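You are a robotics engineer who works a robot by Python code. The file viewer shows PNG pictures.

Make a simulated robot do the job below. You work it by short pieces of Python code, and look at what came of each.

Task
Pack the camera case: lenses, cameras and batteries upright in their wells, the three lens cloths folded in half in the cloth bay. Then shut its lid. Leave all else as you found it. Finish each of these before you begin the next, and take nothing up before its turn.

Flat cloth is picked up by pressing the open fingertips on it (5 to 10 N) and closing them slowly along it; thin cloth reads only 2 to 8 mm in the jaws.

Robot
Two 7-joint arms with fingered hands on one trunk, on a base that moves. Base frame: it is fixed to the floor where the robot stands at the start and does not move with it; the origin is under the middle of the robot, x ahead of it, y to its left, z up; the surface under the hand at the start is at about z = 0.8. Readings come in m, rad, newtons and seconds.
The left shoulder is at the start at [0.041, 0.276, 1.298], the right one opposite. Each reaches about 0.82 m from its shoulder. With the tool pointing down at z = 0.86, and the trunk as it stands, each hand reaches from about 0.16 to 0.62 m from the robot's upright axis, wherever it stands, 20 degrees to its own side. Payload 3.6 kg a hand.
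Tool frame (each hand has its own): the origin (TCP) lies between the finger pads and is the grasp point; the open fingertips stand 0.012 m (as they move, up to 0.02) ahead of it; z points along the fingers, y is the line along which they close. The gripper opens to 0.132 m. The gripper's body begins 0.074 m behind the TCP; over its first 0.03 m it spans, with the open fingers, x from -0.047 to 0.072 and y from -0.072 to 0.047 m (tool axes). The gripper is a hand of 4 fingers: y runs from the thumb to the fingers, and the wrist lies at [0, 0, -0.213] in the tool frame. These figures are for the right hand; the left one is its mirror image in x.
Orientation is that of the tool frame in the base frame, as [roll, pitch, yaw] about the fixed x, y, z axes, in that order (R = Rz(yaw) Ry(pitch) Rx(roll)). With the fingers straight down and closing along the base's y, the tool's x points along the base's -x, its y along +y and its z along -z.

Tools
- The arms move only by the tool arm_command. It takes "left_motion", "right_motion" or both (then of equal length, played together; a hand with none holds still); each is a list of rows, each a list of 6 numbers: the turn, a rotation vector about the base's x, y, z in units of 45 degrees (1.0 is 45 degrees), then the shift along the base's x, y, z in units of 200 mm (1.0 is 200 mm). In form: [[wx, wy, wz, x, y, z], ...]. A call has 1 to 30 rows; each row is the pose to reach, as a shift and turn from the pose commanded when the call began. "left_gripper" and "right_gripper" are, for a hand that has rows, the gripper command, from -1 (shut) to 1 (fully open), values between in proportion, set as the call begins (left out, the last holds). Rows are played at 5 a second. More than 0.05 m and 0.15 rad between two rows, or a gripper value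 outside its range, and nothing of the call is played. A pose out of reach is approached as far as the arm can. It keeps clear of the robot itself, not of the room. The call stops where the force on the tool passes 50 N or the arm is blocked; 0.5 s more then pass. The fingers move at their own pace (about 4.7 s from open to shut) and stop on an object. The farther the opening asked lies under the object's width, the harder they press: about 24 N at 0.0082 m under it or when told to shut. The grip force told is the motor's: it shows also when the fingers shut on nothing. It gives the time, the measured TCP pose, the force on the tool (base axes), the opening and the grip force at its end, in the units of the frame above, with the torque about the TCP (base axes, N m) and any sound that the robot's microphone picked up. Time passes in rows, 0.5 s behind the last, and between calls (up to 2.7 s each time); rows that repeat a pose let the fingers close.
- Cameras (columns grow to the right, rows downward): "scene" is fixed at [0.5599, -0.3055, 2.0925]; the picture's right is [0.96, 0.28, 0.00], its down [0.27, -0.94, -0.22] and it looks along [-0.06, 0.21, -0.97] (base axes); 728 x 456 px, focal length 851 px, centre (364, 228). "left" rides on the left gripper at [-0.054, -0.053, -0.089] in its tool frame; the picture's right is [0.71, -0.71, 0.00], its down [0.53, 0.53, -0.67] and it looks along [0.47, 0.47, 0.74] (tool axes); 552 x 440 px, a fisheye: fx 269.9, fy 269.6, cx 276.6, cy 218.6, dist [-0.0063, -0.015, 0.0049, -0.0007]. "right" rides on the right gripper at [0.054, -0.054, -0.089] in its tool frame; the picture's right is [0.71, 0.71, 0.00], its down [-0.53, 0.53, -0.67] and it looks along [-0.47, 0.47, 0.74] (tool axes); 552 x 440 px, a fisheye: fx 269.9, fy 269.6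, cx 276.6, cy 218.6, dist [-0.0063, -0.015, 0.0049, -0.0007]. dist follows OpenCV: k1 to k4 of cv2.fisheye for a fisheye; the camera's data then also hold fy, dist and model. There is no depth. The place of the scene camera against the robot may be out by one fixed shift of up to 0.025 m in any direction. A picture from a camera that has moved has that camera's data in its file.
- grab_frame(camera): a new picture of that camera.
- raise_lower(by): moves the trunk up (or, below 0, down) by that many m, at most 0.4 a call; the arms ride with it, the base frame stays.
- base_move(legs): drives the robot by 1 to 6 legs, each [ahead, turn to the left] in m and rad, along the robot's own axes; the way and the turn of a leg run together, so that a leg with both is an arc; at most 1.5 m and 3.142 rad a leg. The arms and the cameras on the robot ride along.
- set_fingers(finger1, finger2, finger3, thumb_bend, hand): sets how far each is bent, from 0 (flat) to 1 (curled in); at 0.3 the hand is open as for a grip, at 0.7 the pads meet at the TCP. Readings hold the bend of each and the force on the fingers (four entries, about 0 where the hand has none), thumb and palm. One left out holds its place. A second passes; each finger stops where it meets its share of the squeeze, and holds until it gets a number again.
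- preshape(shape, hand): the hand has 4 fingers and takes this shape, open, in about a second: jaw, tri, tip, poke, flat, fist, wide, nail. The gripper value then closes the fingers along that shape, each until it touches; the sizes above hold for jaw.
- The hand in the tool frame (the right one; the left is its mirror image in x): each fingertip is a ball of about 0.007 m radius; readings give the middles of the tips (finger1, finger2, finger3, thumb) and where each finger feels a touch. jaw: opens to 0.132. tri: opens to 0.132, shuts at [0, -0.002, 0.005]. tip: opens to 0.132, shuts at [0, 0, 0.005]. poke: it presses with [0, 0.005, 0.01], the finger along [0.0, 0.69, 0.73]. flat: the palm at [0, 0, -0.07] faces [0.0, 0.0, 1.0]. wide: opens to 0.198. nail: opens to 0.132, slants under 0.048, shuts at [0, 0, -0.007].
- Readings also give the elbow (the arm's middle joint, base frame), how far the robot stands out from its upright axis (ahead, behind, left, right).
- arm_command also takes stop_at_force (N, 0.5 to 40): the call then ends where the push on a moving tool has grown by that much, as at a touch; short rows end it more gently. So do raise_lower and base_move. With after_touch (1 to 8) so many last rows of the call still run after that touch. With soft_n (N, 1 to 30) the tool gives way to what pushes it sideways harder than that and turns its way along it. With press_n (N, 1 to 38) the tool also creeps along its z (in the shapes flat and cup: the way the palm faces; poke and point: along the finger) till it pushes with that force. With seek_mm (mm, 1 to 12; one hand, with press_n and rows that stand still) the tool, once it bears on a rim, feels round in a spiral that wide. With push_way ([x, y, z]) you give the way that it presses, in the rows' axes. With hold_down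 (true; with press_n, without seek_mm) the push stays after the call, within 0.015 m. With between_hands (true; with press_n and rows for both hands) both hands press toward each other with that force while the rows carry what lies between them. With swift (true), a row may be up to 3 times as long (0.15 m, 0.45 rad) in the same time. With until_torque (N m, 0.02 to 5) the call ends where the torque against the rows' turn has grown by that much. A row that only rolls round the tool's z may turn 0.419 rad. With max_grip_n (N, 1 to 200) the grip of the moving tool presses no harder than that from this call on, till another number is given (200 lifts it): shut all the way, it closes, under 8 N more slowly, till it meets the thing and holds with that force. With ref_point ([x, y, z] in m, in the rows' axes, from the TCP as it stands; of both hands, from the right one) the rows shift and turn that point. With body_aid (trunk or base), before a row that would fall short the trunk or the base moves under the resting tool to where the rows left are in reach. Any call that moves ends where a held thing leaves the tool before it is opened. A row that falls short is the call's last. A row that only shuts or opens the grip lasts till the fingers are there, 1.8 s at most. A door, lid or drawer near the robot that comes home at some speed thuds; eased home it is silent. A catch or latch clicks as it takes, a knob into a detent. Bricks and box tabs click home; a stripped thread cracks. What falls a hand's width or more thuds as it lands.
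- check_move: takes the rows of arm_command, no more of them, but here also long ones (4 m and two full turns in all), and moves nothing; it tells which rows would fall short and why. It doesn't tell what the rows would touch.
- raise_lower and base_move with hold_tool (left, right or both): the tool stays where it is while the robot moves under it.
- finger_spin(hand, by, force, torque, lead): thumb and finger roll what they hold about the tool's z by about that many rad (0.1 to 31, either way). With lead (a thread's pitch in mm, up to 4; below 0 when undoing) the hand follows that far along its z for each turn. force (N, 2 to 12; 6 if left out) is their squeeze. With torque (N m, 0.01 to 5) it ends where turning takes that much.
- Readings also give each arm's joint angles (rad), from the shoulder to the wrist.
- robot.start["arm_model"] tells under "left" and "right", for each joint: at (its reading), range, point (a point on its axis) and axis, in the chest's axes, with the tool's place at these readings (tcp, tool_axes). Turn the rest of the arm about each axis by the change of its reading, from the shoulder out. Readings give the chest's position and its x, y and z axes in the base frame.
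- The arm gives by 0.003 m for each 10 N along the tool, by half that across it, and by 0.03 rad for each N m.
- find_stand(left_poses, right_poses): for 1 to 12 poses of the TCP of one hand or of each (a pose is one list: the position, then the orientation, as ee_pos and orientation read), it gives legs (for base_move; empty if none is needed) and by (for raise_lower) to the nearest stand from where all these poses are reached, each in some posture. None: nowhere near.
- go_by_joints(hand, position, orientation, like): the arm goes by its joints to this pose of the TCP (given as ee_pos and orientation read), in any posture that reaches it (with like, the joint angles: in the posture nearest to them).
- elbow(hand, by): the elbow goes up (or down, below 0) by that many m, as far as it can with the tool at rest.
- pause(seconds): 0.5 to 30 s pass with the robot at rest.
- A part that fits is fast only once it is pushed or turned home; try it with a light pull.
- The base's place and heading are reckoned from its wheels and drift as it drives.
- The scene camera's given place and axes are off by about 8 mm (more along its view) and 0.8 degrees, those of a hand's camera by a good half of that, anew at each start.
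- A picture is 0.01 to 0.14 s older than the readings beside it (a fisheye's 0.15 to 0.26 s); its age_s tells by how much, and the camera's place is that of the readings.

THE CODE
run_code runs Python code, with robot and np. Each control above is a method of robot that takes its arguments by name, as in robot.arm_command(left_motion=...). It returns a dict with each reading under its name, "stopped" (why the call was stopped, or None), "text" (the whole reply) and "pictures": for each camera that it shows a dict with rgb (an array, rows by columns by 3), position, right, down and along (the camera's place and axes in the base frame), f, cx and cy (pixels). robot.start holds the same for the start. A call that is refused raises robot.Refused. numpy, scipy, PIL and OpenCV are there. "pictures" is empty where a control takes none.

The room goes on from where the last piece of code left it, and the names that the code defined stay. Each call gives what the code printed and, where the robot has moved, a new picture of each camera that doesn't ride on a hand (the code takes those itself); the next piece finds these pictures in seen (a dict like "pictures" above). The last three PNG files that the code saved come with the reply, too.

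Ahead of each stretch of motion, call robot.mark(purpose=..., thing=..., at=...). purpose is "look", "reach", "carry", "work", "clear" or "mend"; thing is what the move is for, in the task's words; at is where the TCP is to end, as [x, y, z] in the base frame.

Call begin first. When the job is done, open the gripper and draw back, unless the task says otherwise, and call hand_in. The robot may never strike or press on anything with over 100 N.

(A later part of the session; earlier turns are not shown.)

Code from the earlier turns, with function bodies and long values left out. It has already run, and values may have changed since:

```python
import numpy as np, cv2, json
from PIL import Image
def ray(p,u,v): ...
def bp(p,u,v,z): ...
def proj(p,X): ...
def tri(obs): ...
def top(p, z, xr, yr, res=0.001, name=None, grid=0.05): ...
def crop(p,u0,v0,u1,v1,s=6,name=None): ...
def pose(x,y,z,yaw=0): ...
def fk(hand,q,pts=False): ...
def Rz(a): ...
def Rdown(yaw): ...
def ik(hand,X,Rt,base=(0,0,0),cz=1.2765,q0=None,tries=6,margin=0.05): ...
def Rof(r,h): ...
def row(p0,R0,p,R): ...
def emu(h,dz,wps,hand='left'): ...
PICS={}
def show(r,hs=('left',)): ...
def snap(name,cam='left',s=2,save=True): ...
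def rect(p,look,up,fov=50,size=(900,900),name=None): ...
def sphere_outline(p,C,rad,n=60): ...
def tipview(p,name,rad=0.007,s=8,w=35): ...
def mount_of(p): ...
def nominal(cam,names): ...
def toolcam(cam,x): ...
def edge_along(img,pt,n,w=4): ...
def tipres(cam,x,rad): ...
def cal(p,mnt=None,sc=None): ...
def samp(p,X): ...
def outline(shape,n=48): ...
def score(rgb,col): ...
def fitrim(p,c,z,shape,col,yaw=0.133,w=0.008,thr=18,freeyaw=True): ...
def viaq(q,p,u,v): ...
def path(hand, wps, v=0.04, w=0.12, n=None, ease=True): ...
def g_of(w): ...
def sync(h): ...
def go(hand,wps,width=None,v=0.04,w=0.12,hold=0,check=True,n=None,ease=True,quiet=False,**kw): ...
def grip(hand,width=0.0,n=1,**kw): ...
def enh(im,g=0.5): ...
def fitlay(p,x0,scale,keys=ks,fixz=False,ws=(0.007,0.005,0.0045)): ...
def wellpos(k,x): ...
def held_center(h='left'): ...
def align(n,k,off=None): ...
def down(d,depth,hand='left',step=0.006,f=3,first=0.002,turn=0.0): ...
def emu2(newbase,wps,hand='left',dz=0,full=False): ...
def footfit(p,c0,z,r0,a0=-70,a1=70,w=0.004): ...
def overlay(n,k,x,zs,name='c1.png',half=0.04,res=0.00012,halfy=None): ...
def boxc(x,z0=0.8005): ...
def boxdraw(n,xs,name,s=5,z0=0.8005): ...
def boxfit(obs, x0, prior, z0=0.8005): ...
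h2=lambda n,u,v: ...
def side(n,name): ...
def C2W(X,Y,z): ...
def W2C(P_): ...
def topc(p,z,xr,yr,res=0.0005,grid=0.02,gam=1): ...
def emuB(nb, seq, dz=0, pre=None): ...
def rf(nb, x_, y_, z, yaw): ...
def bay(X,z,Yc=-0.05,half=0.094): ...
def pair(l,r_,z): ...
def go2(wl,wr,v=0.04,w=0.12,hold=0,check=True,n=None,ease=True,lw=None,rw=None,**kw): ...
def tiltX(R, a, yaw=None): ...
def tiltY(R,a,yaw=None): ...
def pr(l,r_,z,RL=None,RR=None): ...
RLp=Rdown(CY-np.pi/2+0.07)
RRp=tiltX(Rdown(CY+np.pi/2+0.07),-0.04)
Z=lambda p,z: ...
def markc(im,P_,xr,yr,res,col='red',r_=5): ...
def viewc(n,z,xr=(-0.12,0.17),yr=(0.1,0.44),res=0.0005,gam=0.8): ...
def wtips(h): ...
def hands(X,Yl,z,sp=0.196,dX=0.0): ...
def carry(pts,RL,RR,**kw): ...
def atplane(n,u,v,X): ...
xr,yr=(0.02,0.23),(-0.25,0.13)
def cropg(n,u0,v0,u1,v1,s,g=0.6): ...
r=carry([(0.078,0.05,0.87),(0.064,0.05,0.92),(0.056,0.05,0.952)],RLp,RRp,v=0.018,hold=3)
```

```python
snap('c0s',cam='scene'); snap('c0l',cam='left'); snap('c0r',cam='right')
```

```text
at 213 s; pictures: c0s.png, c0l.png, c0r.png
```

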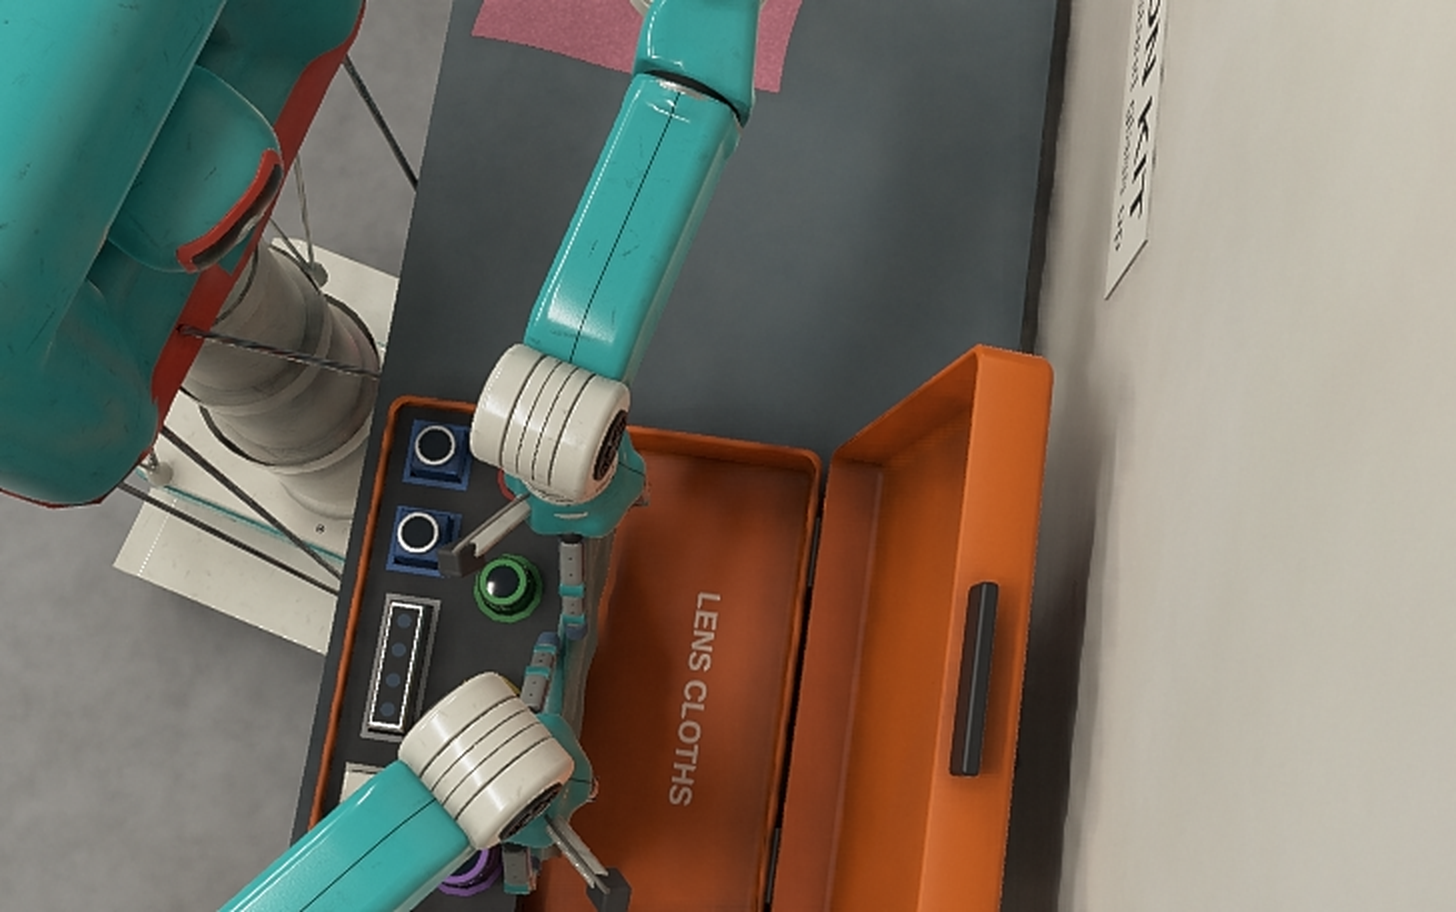

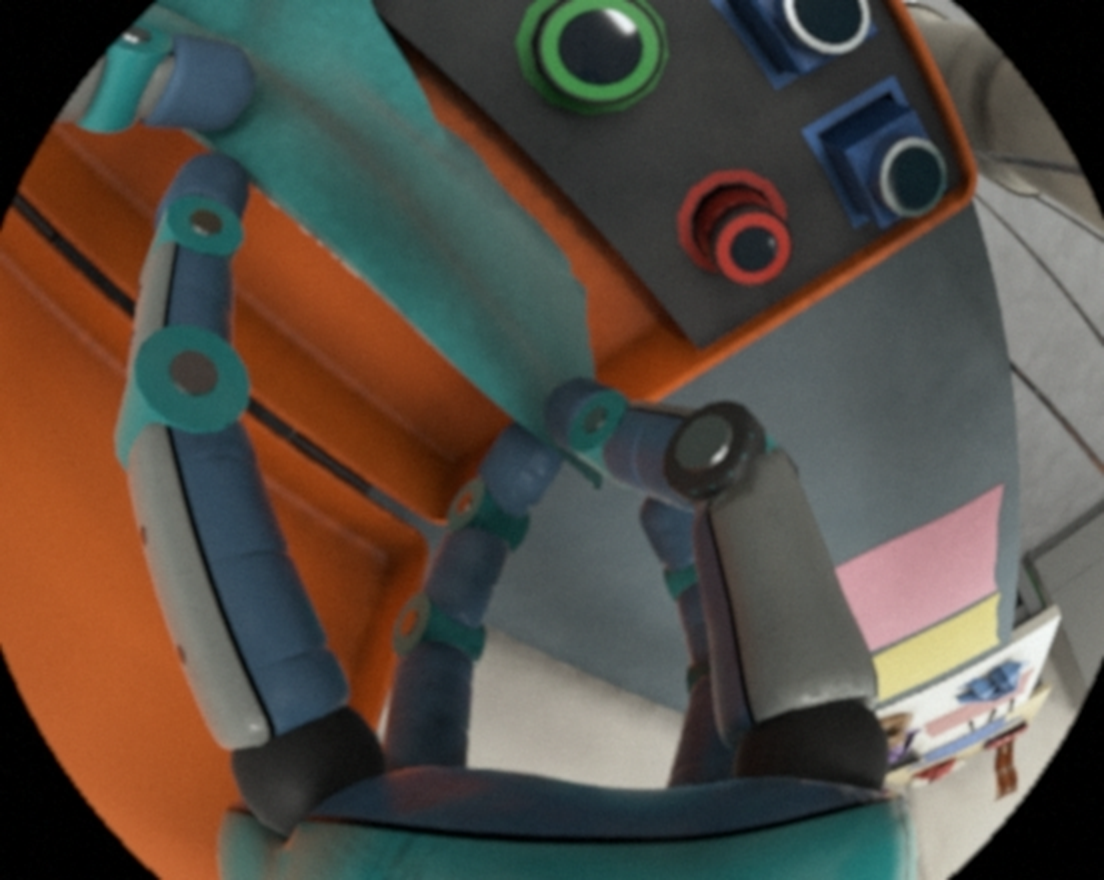

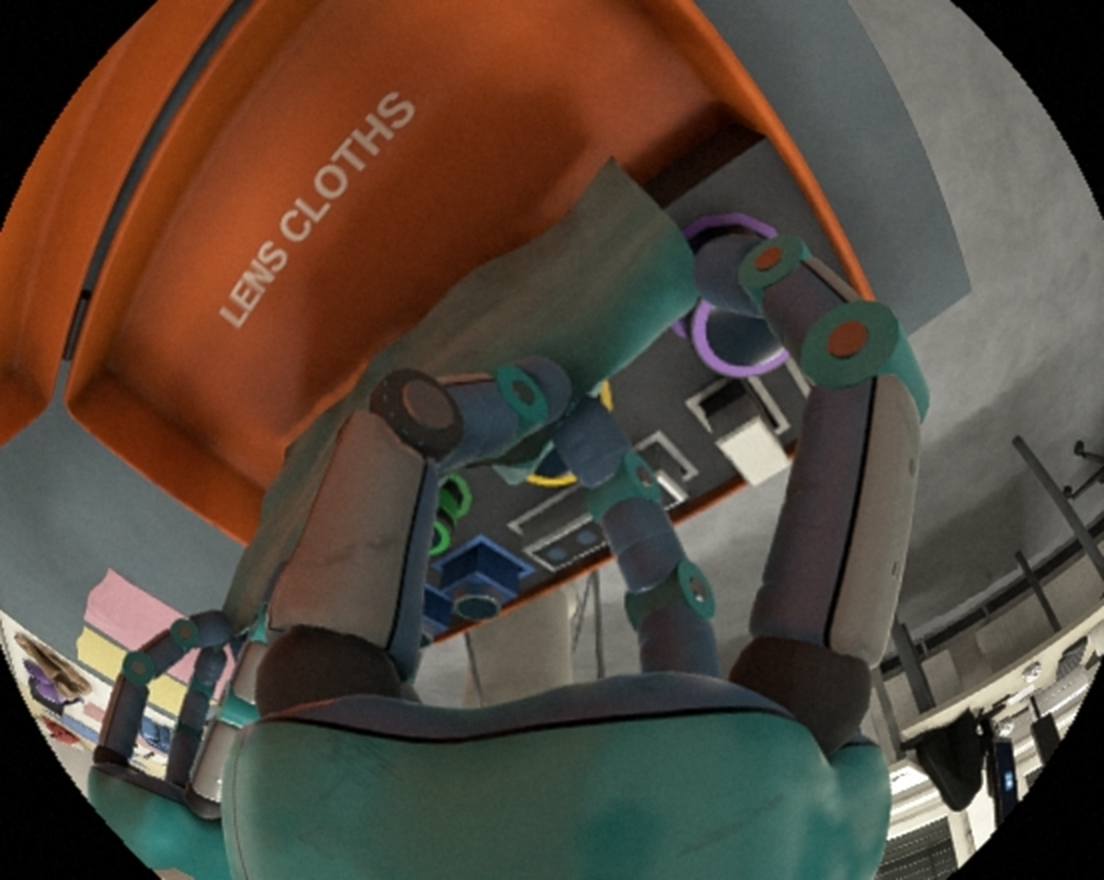

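```python
robot.mark(purpose='carry',thing='teal lens cloth',at=[float(v) for v in hands(0.178,0.05,0.848)[0]])
r=carry([(0.064,0.05,0.932),(0.10,0.05,0.905),(0.145,0.05,0.875)],RLp,RRp,v=0.011,hold=3)
snap('c1s',cam='scene'); snap('c1l',cam='left'); snap('c1r',cam='right')
```

```text
stopped: None t 216.4 base [0.0272, -0.0064, -0.101] chest [0.0287, -0.007, 1.2254]
left p [0.4772, -0.0993, 0.8743] o [3.138, 0.0, 1.784] F [-0.2, 0.0, 0.2] T [-0.01, -0.03, 0.01] w 0.07 gf 0.0 ff [0.0, 0.0, 0.0, 0.0, 0.0, 0.1]
   q [1.354, 0.091, -1.4, 1.047, -1.775, 1.363, -1.606] elbow [0.3793, 0.1649, 1.154]
right p [0.5049, -0.293, 0.8744] o [3.141, -0.039, -1.363] F [-0.3, 0.6, 0.3] T [-0.1, -0.03, 0.01] w 0.0337 gf 0.2 ff [0.0, 0.1, 0.0, 0.0, 0.0, 0.0]
   q [1.082, 0.768, -1.211, 1.449, -1.864, 1.414, 0.576] elbow [0.2818, -0.463, 1.147]
left tips [[-0.0851, 0.0001, -0.0011], [-0.0005, 0.0087, 0.0052], [0.0399, -0.0002, 0.0045], [0.0002, -0.0052, 0.0046]] [0.18, 0.7, 0.5, 0.7]
right tips [[0.0481, -0.0004, 0.0046], [-0.0001, 0.0076, 0.0051], [-0.0908, 0.0, -0.0052], [0.0002, -0.0061, 0.005]] [0.45, 0.7, 0.11, 0.7]
at 218 s; pictures: scene, c1s.png, c1l.png, c1r.png
```

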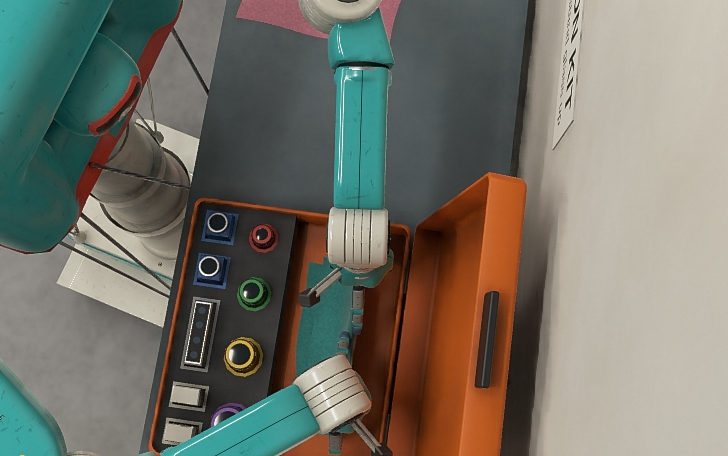

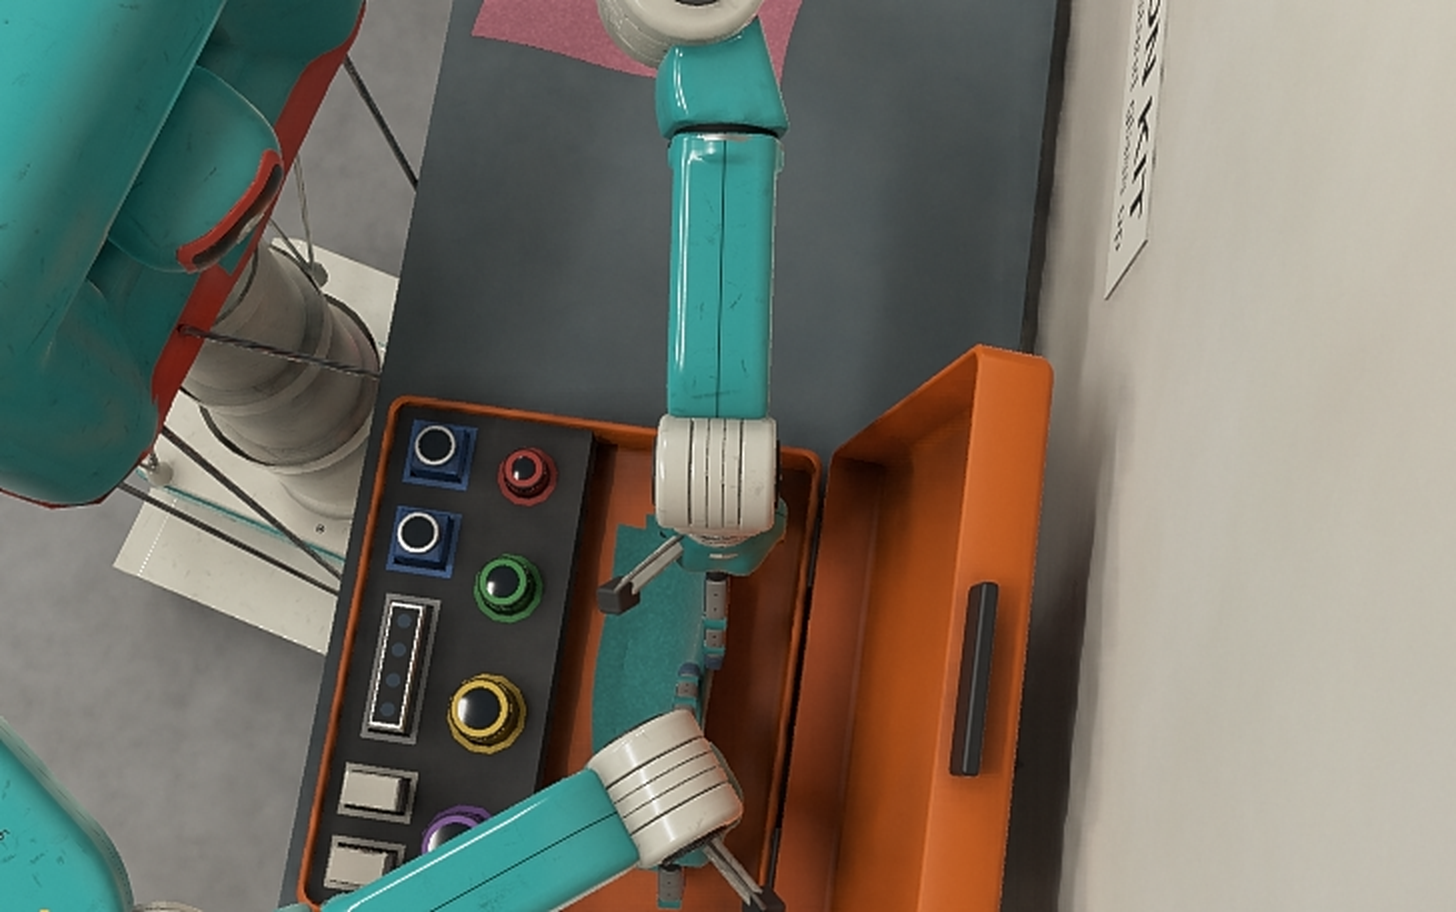

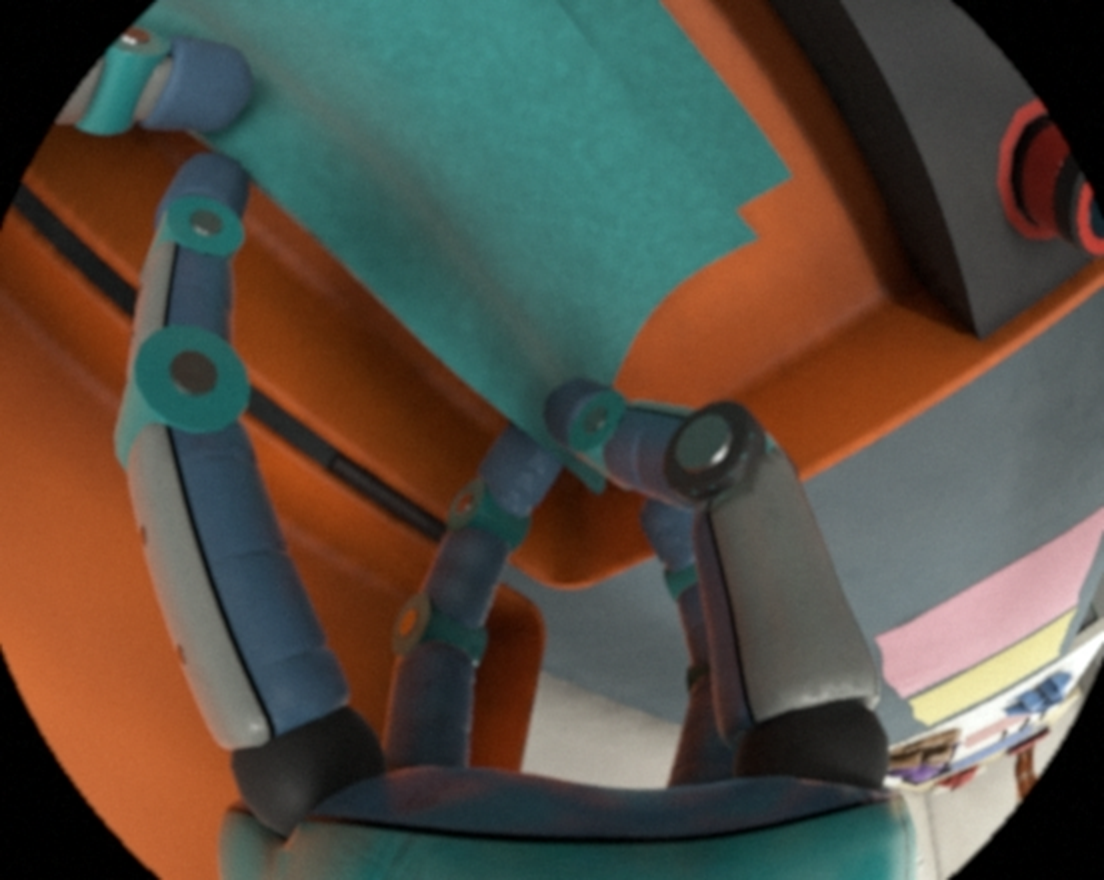

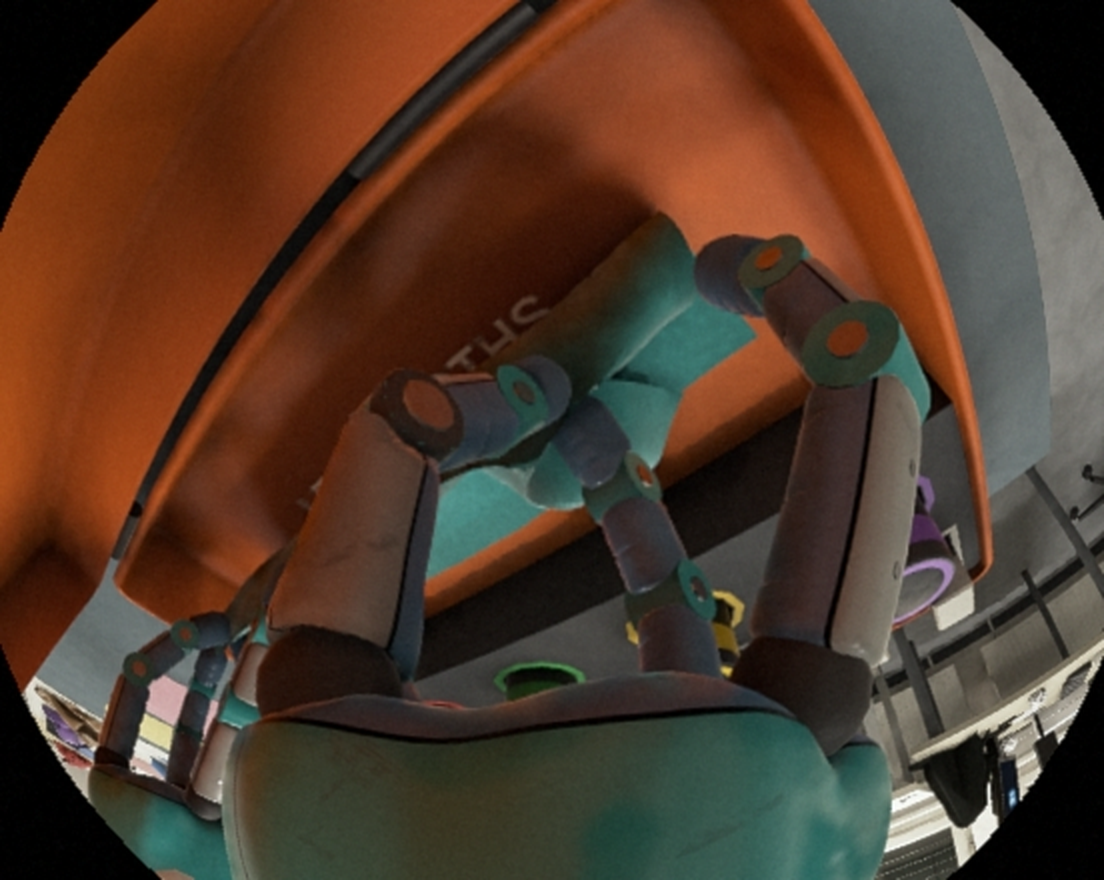

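```python
xr=(0.0,0.25); yr=(-0.26,0.14)
a=[viewc(n,0.806,xr,yr,0.0005) for n in ('c1s','c1l','c1r')]
Image.fromarray(np.hstack(a)).save('v.png')
p=PICS['c1r']; im=Image.fromarray(p['rgb']).crop((190,80,410,310)).resize((1100,1150),Image.BICUBIC)
im=Image.fromarray((255*(np.array(im)/255.)**0.7).astype(np.uint8)); im.save('v2.png')
```

```text
at 218 s; pictures: v2.png
```

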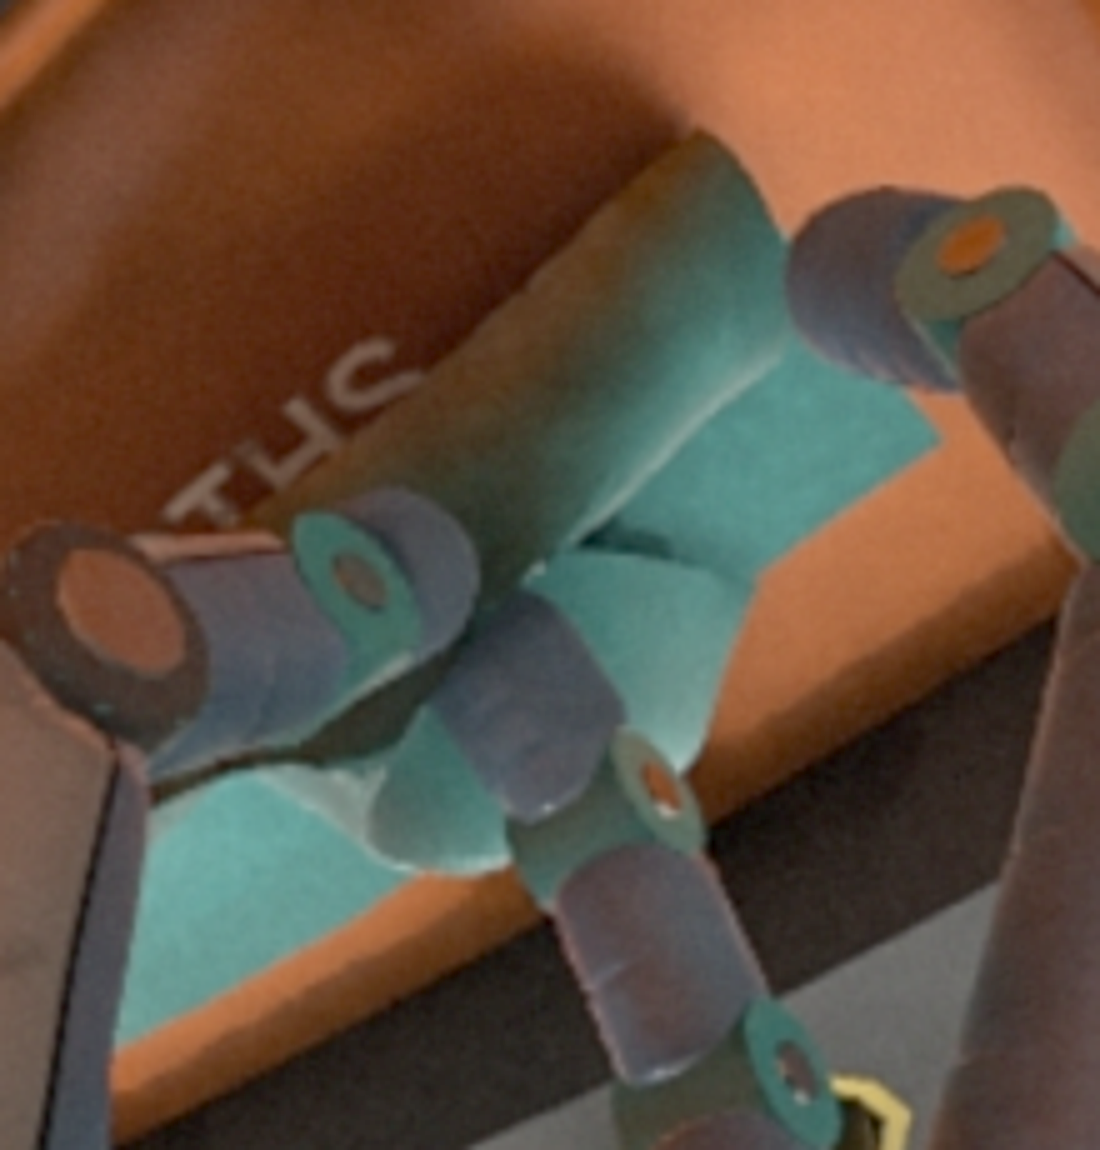

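```python
Image.fromarray(np.hstack(a)).save('v3.png')
print(np.hstack(a).shape)
```

```text
(500, 2400, 3)
at 218 s; pictures: none, as the robot has not moved
```

```python
for i,x in enumerate(a): Image.fromarray(x).save(f'w{i}.png')
```

```text
at 218 s; pictures: w0.png, w1.png, w2.png
```

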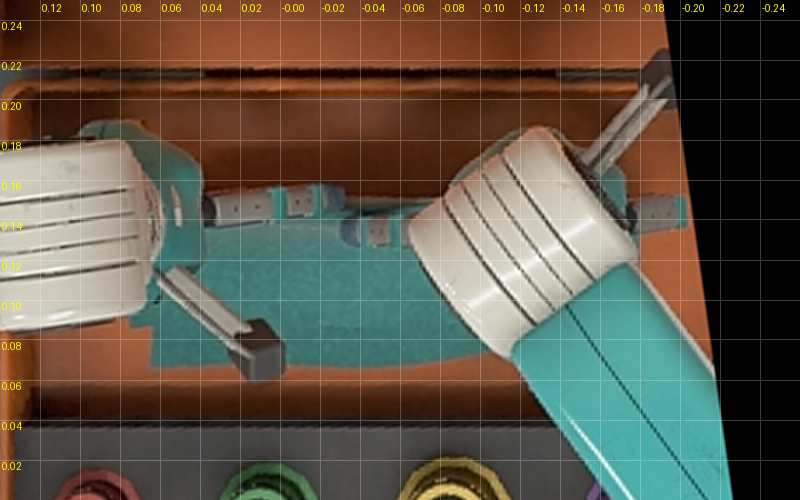

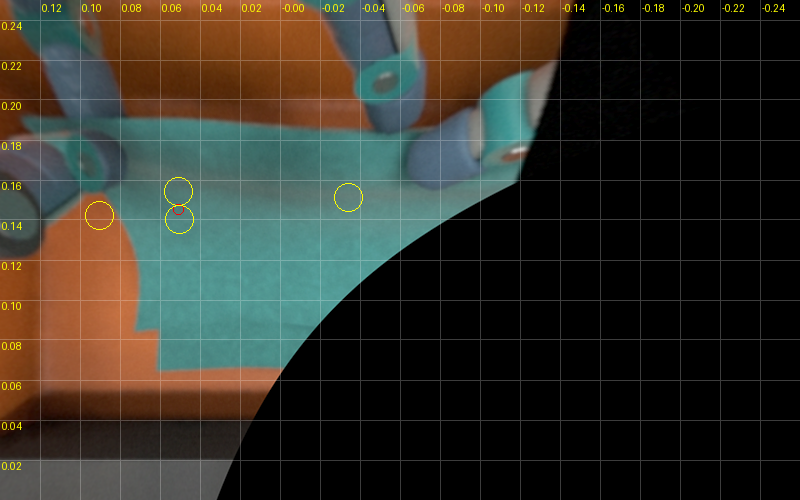

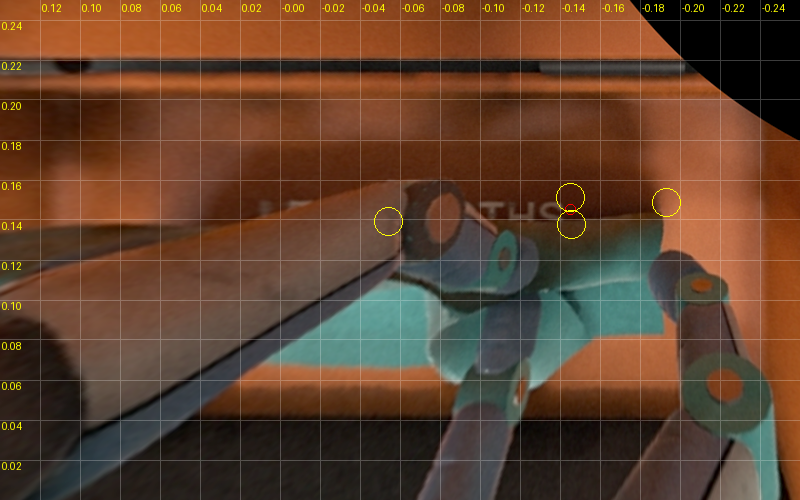

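```python
r=carry([(0.165,0.05,0.860),(0.180,0.05,0.849)],RLp,RRp,v=0.009,hold=3,stop_at_force=6)
snap('c2s',cam='scene',save=False); snap('c2l',cam='left'); snap('c2r',cam='right')
p=PICS['c2r']; im=Image.fromarray(p['rgb']).crop((170,60,430,330)).resize((1040,1080),Image.BICUBIC)
im=Image.fromarray((255*(np.array(im)/255.)**0.7).astype(np.uint8)); im.save('v2.png')
```

```text
stopped: stopped in row 9 (left hand): the force on the tool changed by as much as was asked; the commanded pose now lies on the row's line, as far along as the tool got t 221.4 base [0.0272, -0.0064, -0.101] chest [0.0286, -0.007, 1.2253]
left p [0.5107, -0.0953, 0.8497] o [3.136, 0.0, 1.784] F [-0.5, 0.0, 0.5] T [-0.01, -0.03, 0.02] w 0.0703 gf 0.1 ff [0.0, 0.3, 0.0, 0.0, 0.0, 0.0]
   q [1.337, 0.007, -1.401, 0.78, -1.759, 1.309, -1.789] elbow [0.3659, 0.1441, 1.1439]
right p [0.5389, -0.2878, 0.8488] o [3.141, -0.037, -1.363] F [-0.5, 0.7, 0.1] T [-0.11, -0.07, 0.02] w 0.0337 gf 0.1 ff [0.0, 0.1, 0.0, 0.0, 0.0, 0.1]
   q [1.101, 0.641, -1.225, 1.197, -1.869, 1.363, 0.457] elbow [0.2981, -0.428, 1.135]
left tips [[-0.0851, 0.0001, -0.0011], [-0.0005, 0.0037, 0.0029], [0.0399, -0.0002, 0.0045], [0.0, -0.008, 0.0062]] [0.18, 0.71, 0.5, 0.7]
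right tips [[0.0481, -0.0004, 0.0046], [-0.0001, 0.0076, 0.0051], [-0.0908, 0.0, -0.0052], [0.0002, -0.0061, 0.005]] [0.45, 0.7, 0.11, 0.7]
at 222 s; pictures: scene, c2l.png, c2r.png, v2.png
```

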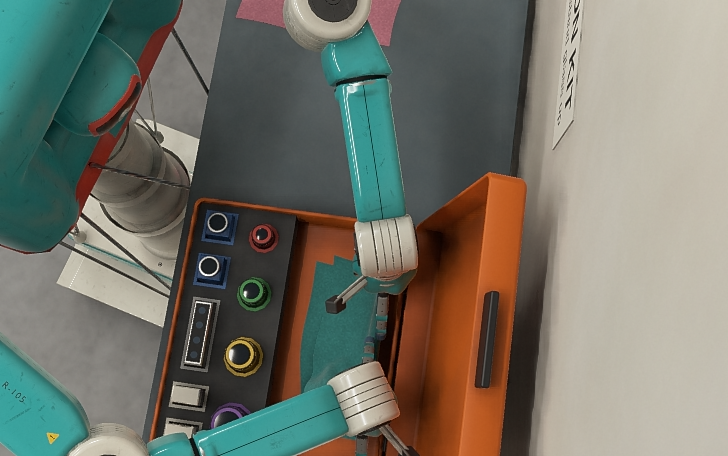

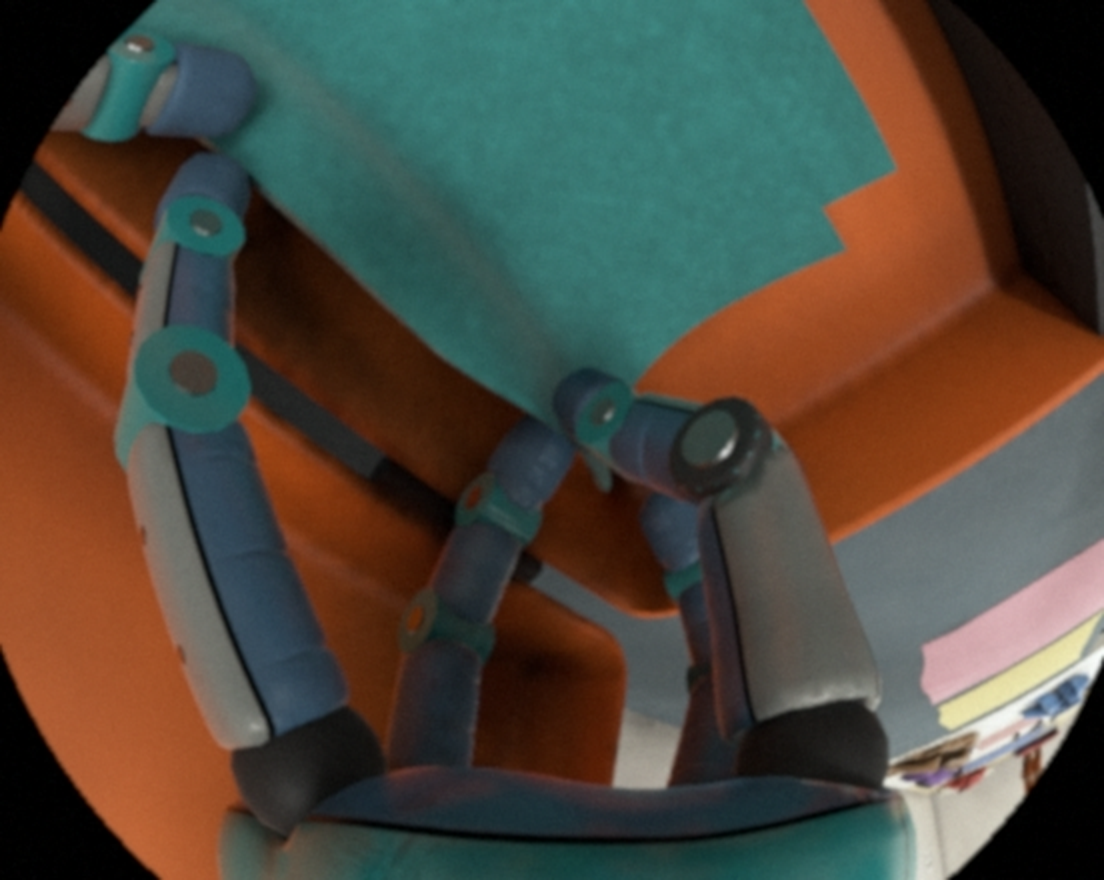

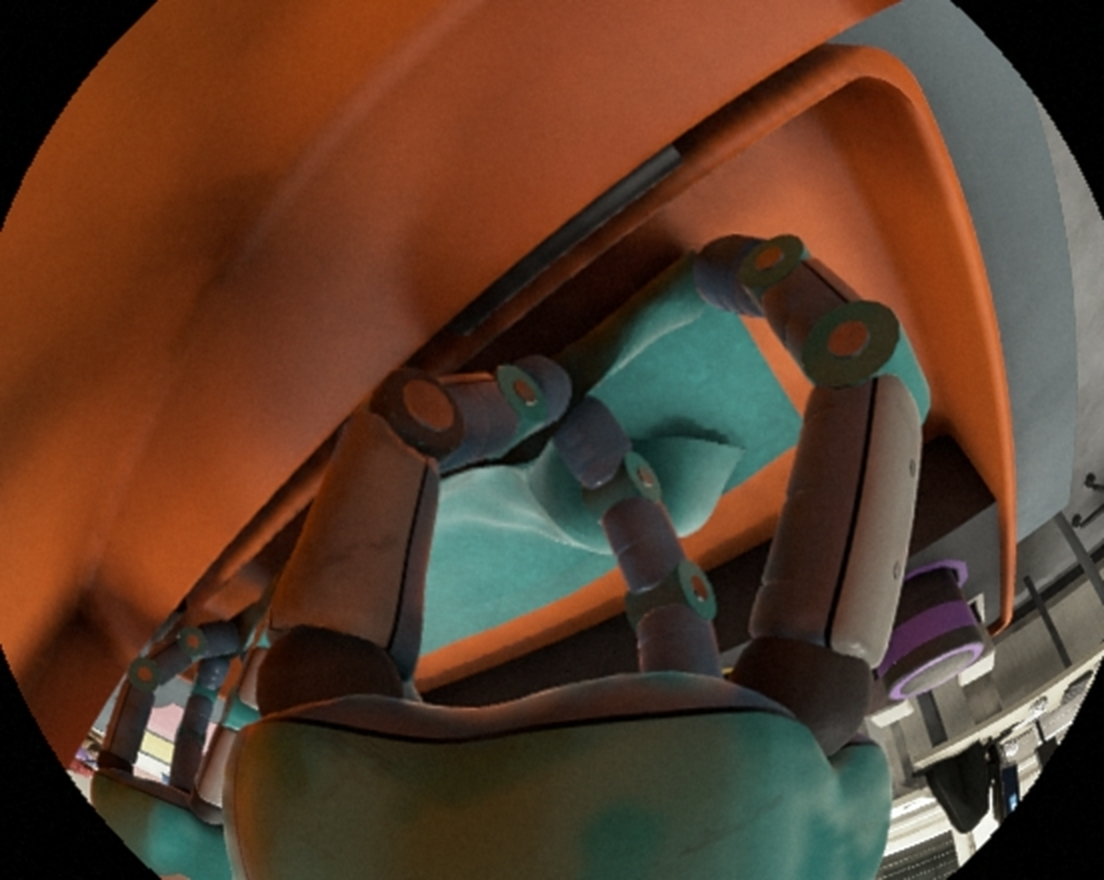

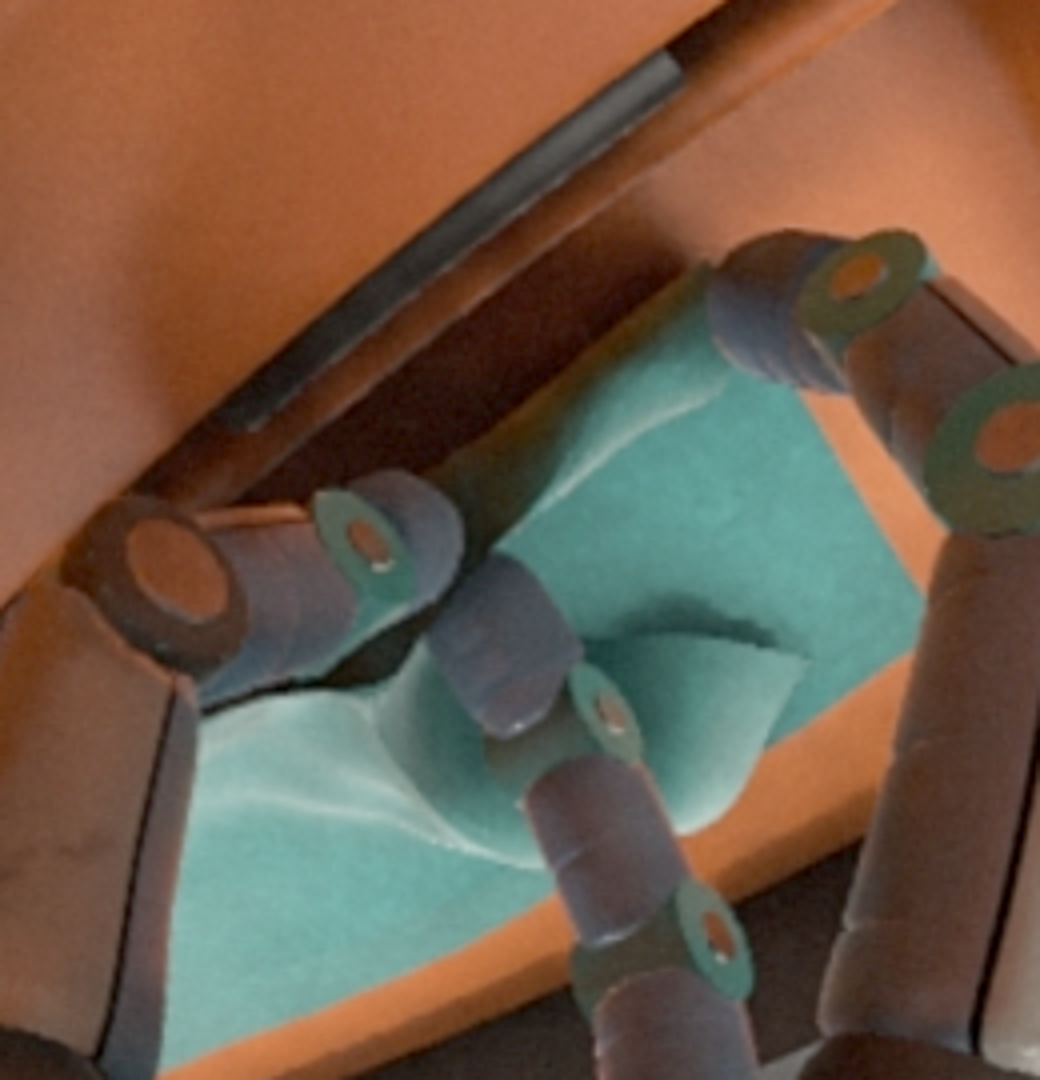

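```python
robot.mark(purpose='clear',thing='teal lens cloth',at=[float(v) for v in hands(0.15,0.05,0.93)[0]])
r=robot.set_fingers(hand='left',thumb_bend=0.58,finger2=0.70); show(r,('left',))
r=robot.set_fingers(hand='right',finger2=0.58,thumb_bend=0.69); show(r,('right',))
print(r['left_bend'],r['right_bend'])
snap('c3s',cam='scene'); snap('c3l',cam='left'); snap('c3r',cam='right')
```

```text
stopped: None t 223.8 base [0.0272, -0.0064, -0.101] chest [0.0283, -0.007, 1.2254]
left p [0.5096, -0.0959, 0.8504] o [3.138, 0.0, 1.784] F [-2.6, -0.4, 1.8] T [0.02, -0.05, 0.03] w 0.0746 gf 1.2 ff [0.0, 2.7, 0.0, 0.0, 0.0, 0.0]
   q [1.337, 0.007, -1.401, 0.785, -1.759, 1.309, -1.785] elbow [0.3671, 0.144, 1.1438]
  >> left_touch: [-, [0.0005, 0.0248, -0.0016], -, -]
stopped: None t 225.2 base [0.0272, -0.0064, -0.101] chest [0.0286, -0.007, 1.2254]
right p [0.5388, -0.2878, 0.8488] o [3.141, -0.037, -1.363] F [-0.4, 0.8, 0.1] T [-0.13, -0.06, 0.01] w 0.034 gf 0.1 ff [0.0, 0.0, 0.0, 0.0, 0.1, 0.0]
   q [1.101, 0.641, -1.225, 1.197, -1.869, 1.363, 0.457] elbow [0.2981, -0.428, 1.135]
  >> left_touch: [-, [0.0005, 0.0243, -0.0028], -, -]
[0.18, 0.71, 0.5, 0.57] [0.45, 0.57, 0.11, 0.69]
at 225 s; pictures: scene, c3s.png, c3l.png, c3r.png
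```

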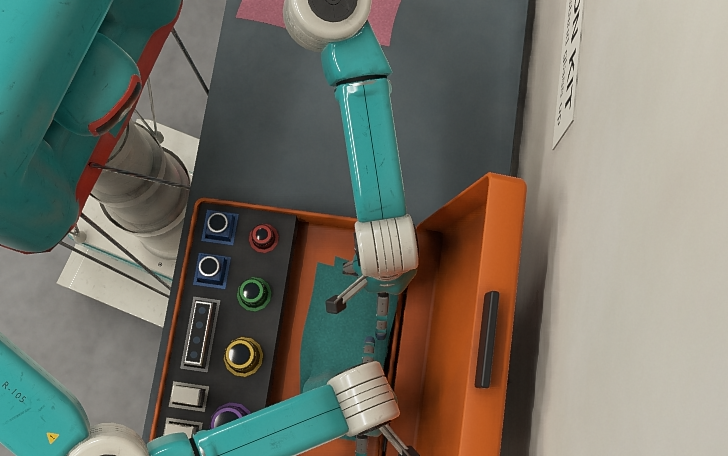

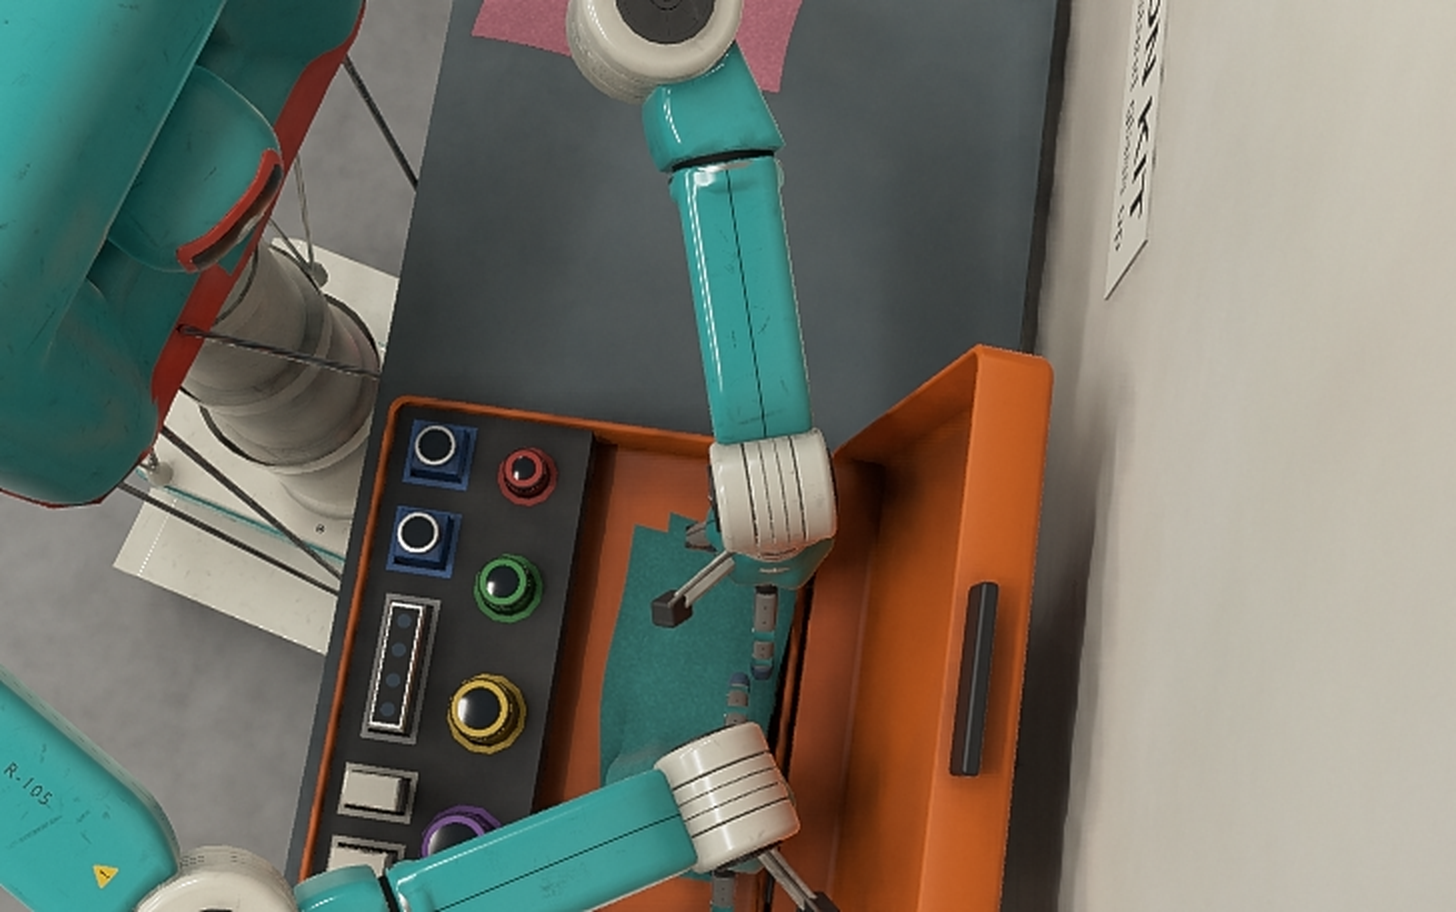

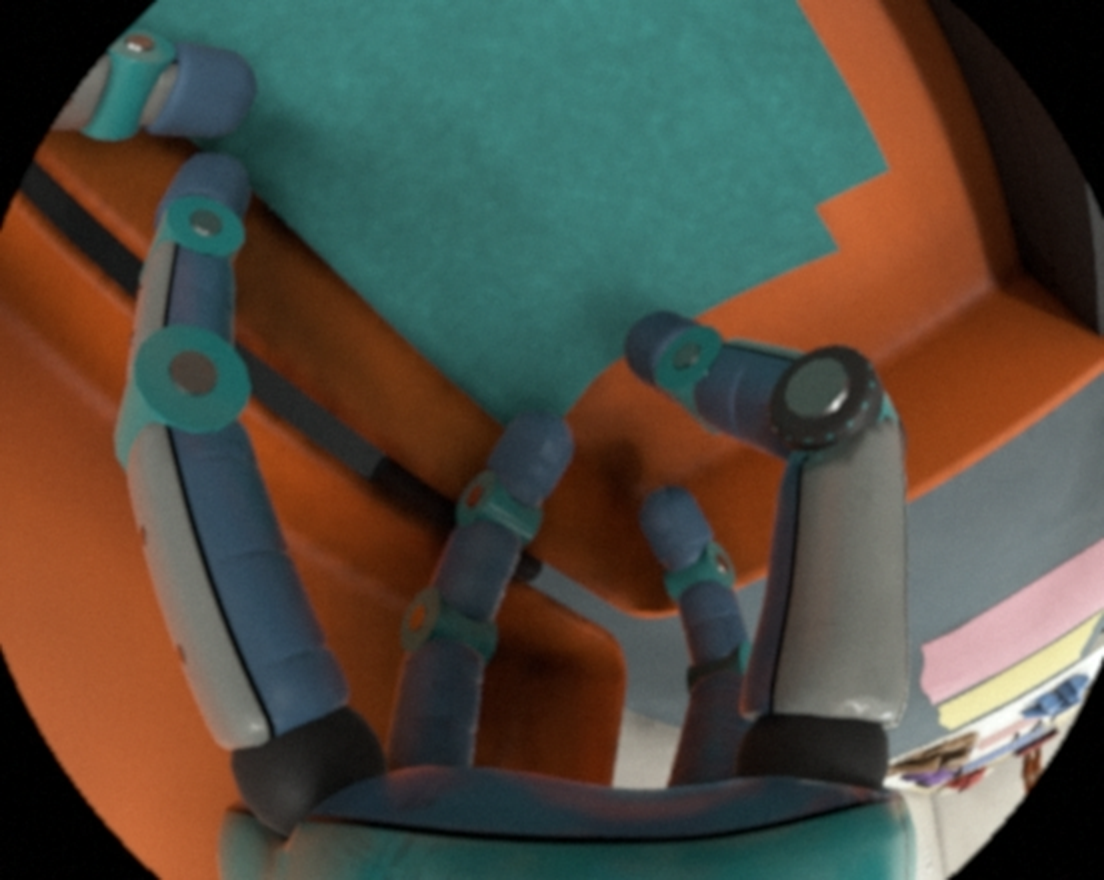

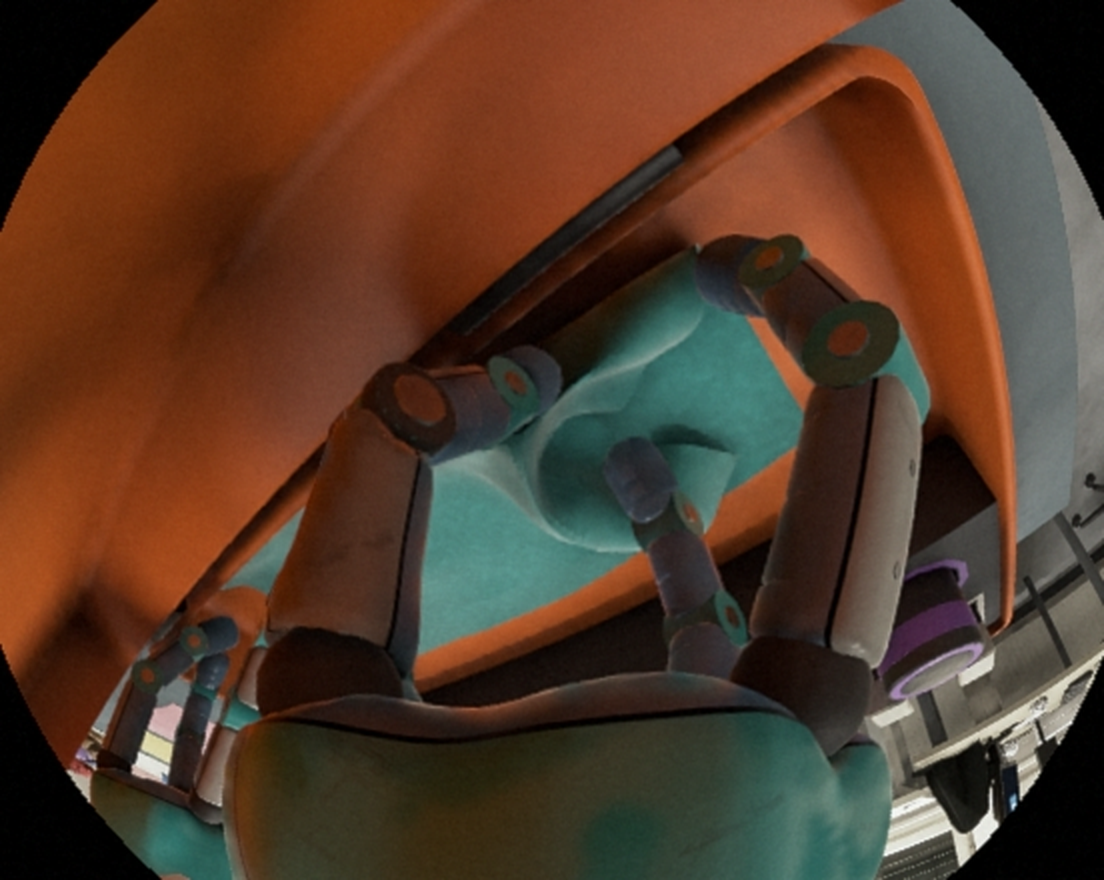

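```python
sync('left'); sync('right')
r=carry([(0.172,0.05,0.875),(0.15,0.06,0.925,0.235)],RLp,RRp,v=0.02,hold=3)
snap('c4s',cam='scene'); snap('c4l',cam='left'); snap('c4r',cam='right')
```

```text
stopped: None t 227.4 base [0.0272, -0.0064, -0.101] chest [0.0287, -0.007, 1.2254]
left p [0.4803, -0.0893, 0.9254] o [3.138, -0.002, 1.784] F [-0.4, 0.1, 0.1] T [-0.02, -0.04, 0.02] w 0.0746 gf 0.0 ff [0.1, 0.0, 0.1, 0.0, 0.1, 0.0]
   q [1.424, 0.178, -1.358, 1.171, -1.719, 1.435, -1.564] elbow [0.391, 0.1831, 1.1839]
right p [0.5139, -0.322, 0.9255] o [3.141, -0.037, -1.363] F [-0.5, 0.6, 0.0] T [-0.1, -0.05, 0.01] w 0.034 gf 0.1 ff [0.0, 0.0, 0.0, 0.0, 0.0, 0.0]
   q [1.14, 0.857, -1.164, 1.471, -1.787, 1.484, 0.515] elbow [0.2771, -0.4808, 1.1759]
left tips [[-0.0851, 0.0001, -0.0011], [-0.0002, 0.0071, 0.0058], [0.0399, -0.0002, 0.0045], [0.0, -0.0284, 0.0056]] [0.18, 0.69, 0.5, 0.57]
right tips [[0.0481, -0.0004, 0.0046], [-0.0006, 0.0287, 0.0067], [-0.0908, 0.0, -0.0052], [0.0004, -0.0089, 0.0062]] [0.45, 0.57, 0.11, 0.69]
at 227 s; pictures: scene, c4s.png, c4l.png, c4r.png
```

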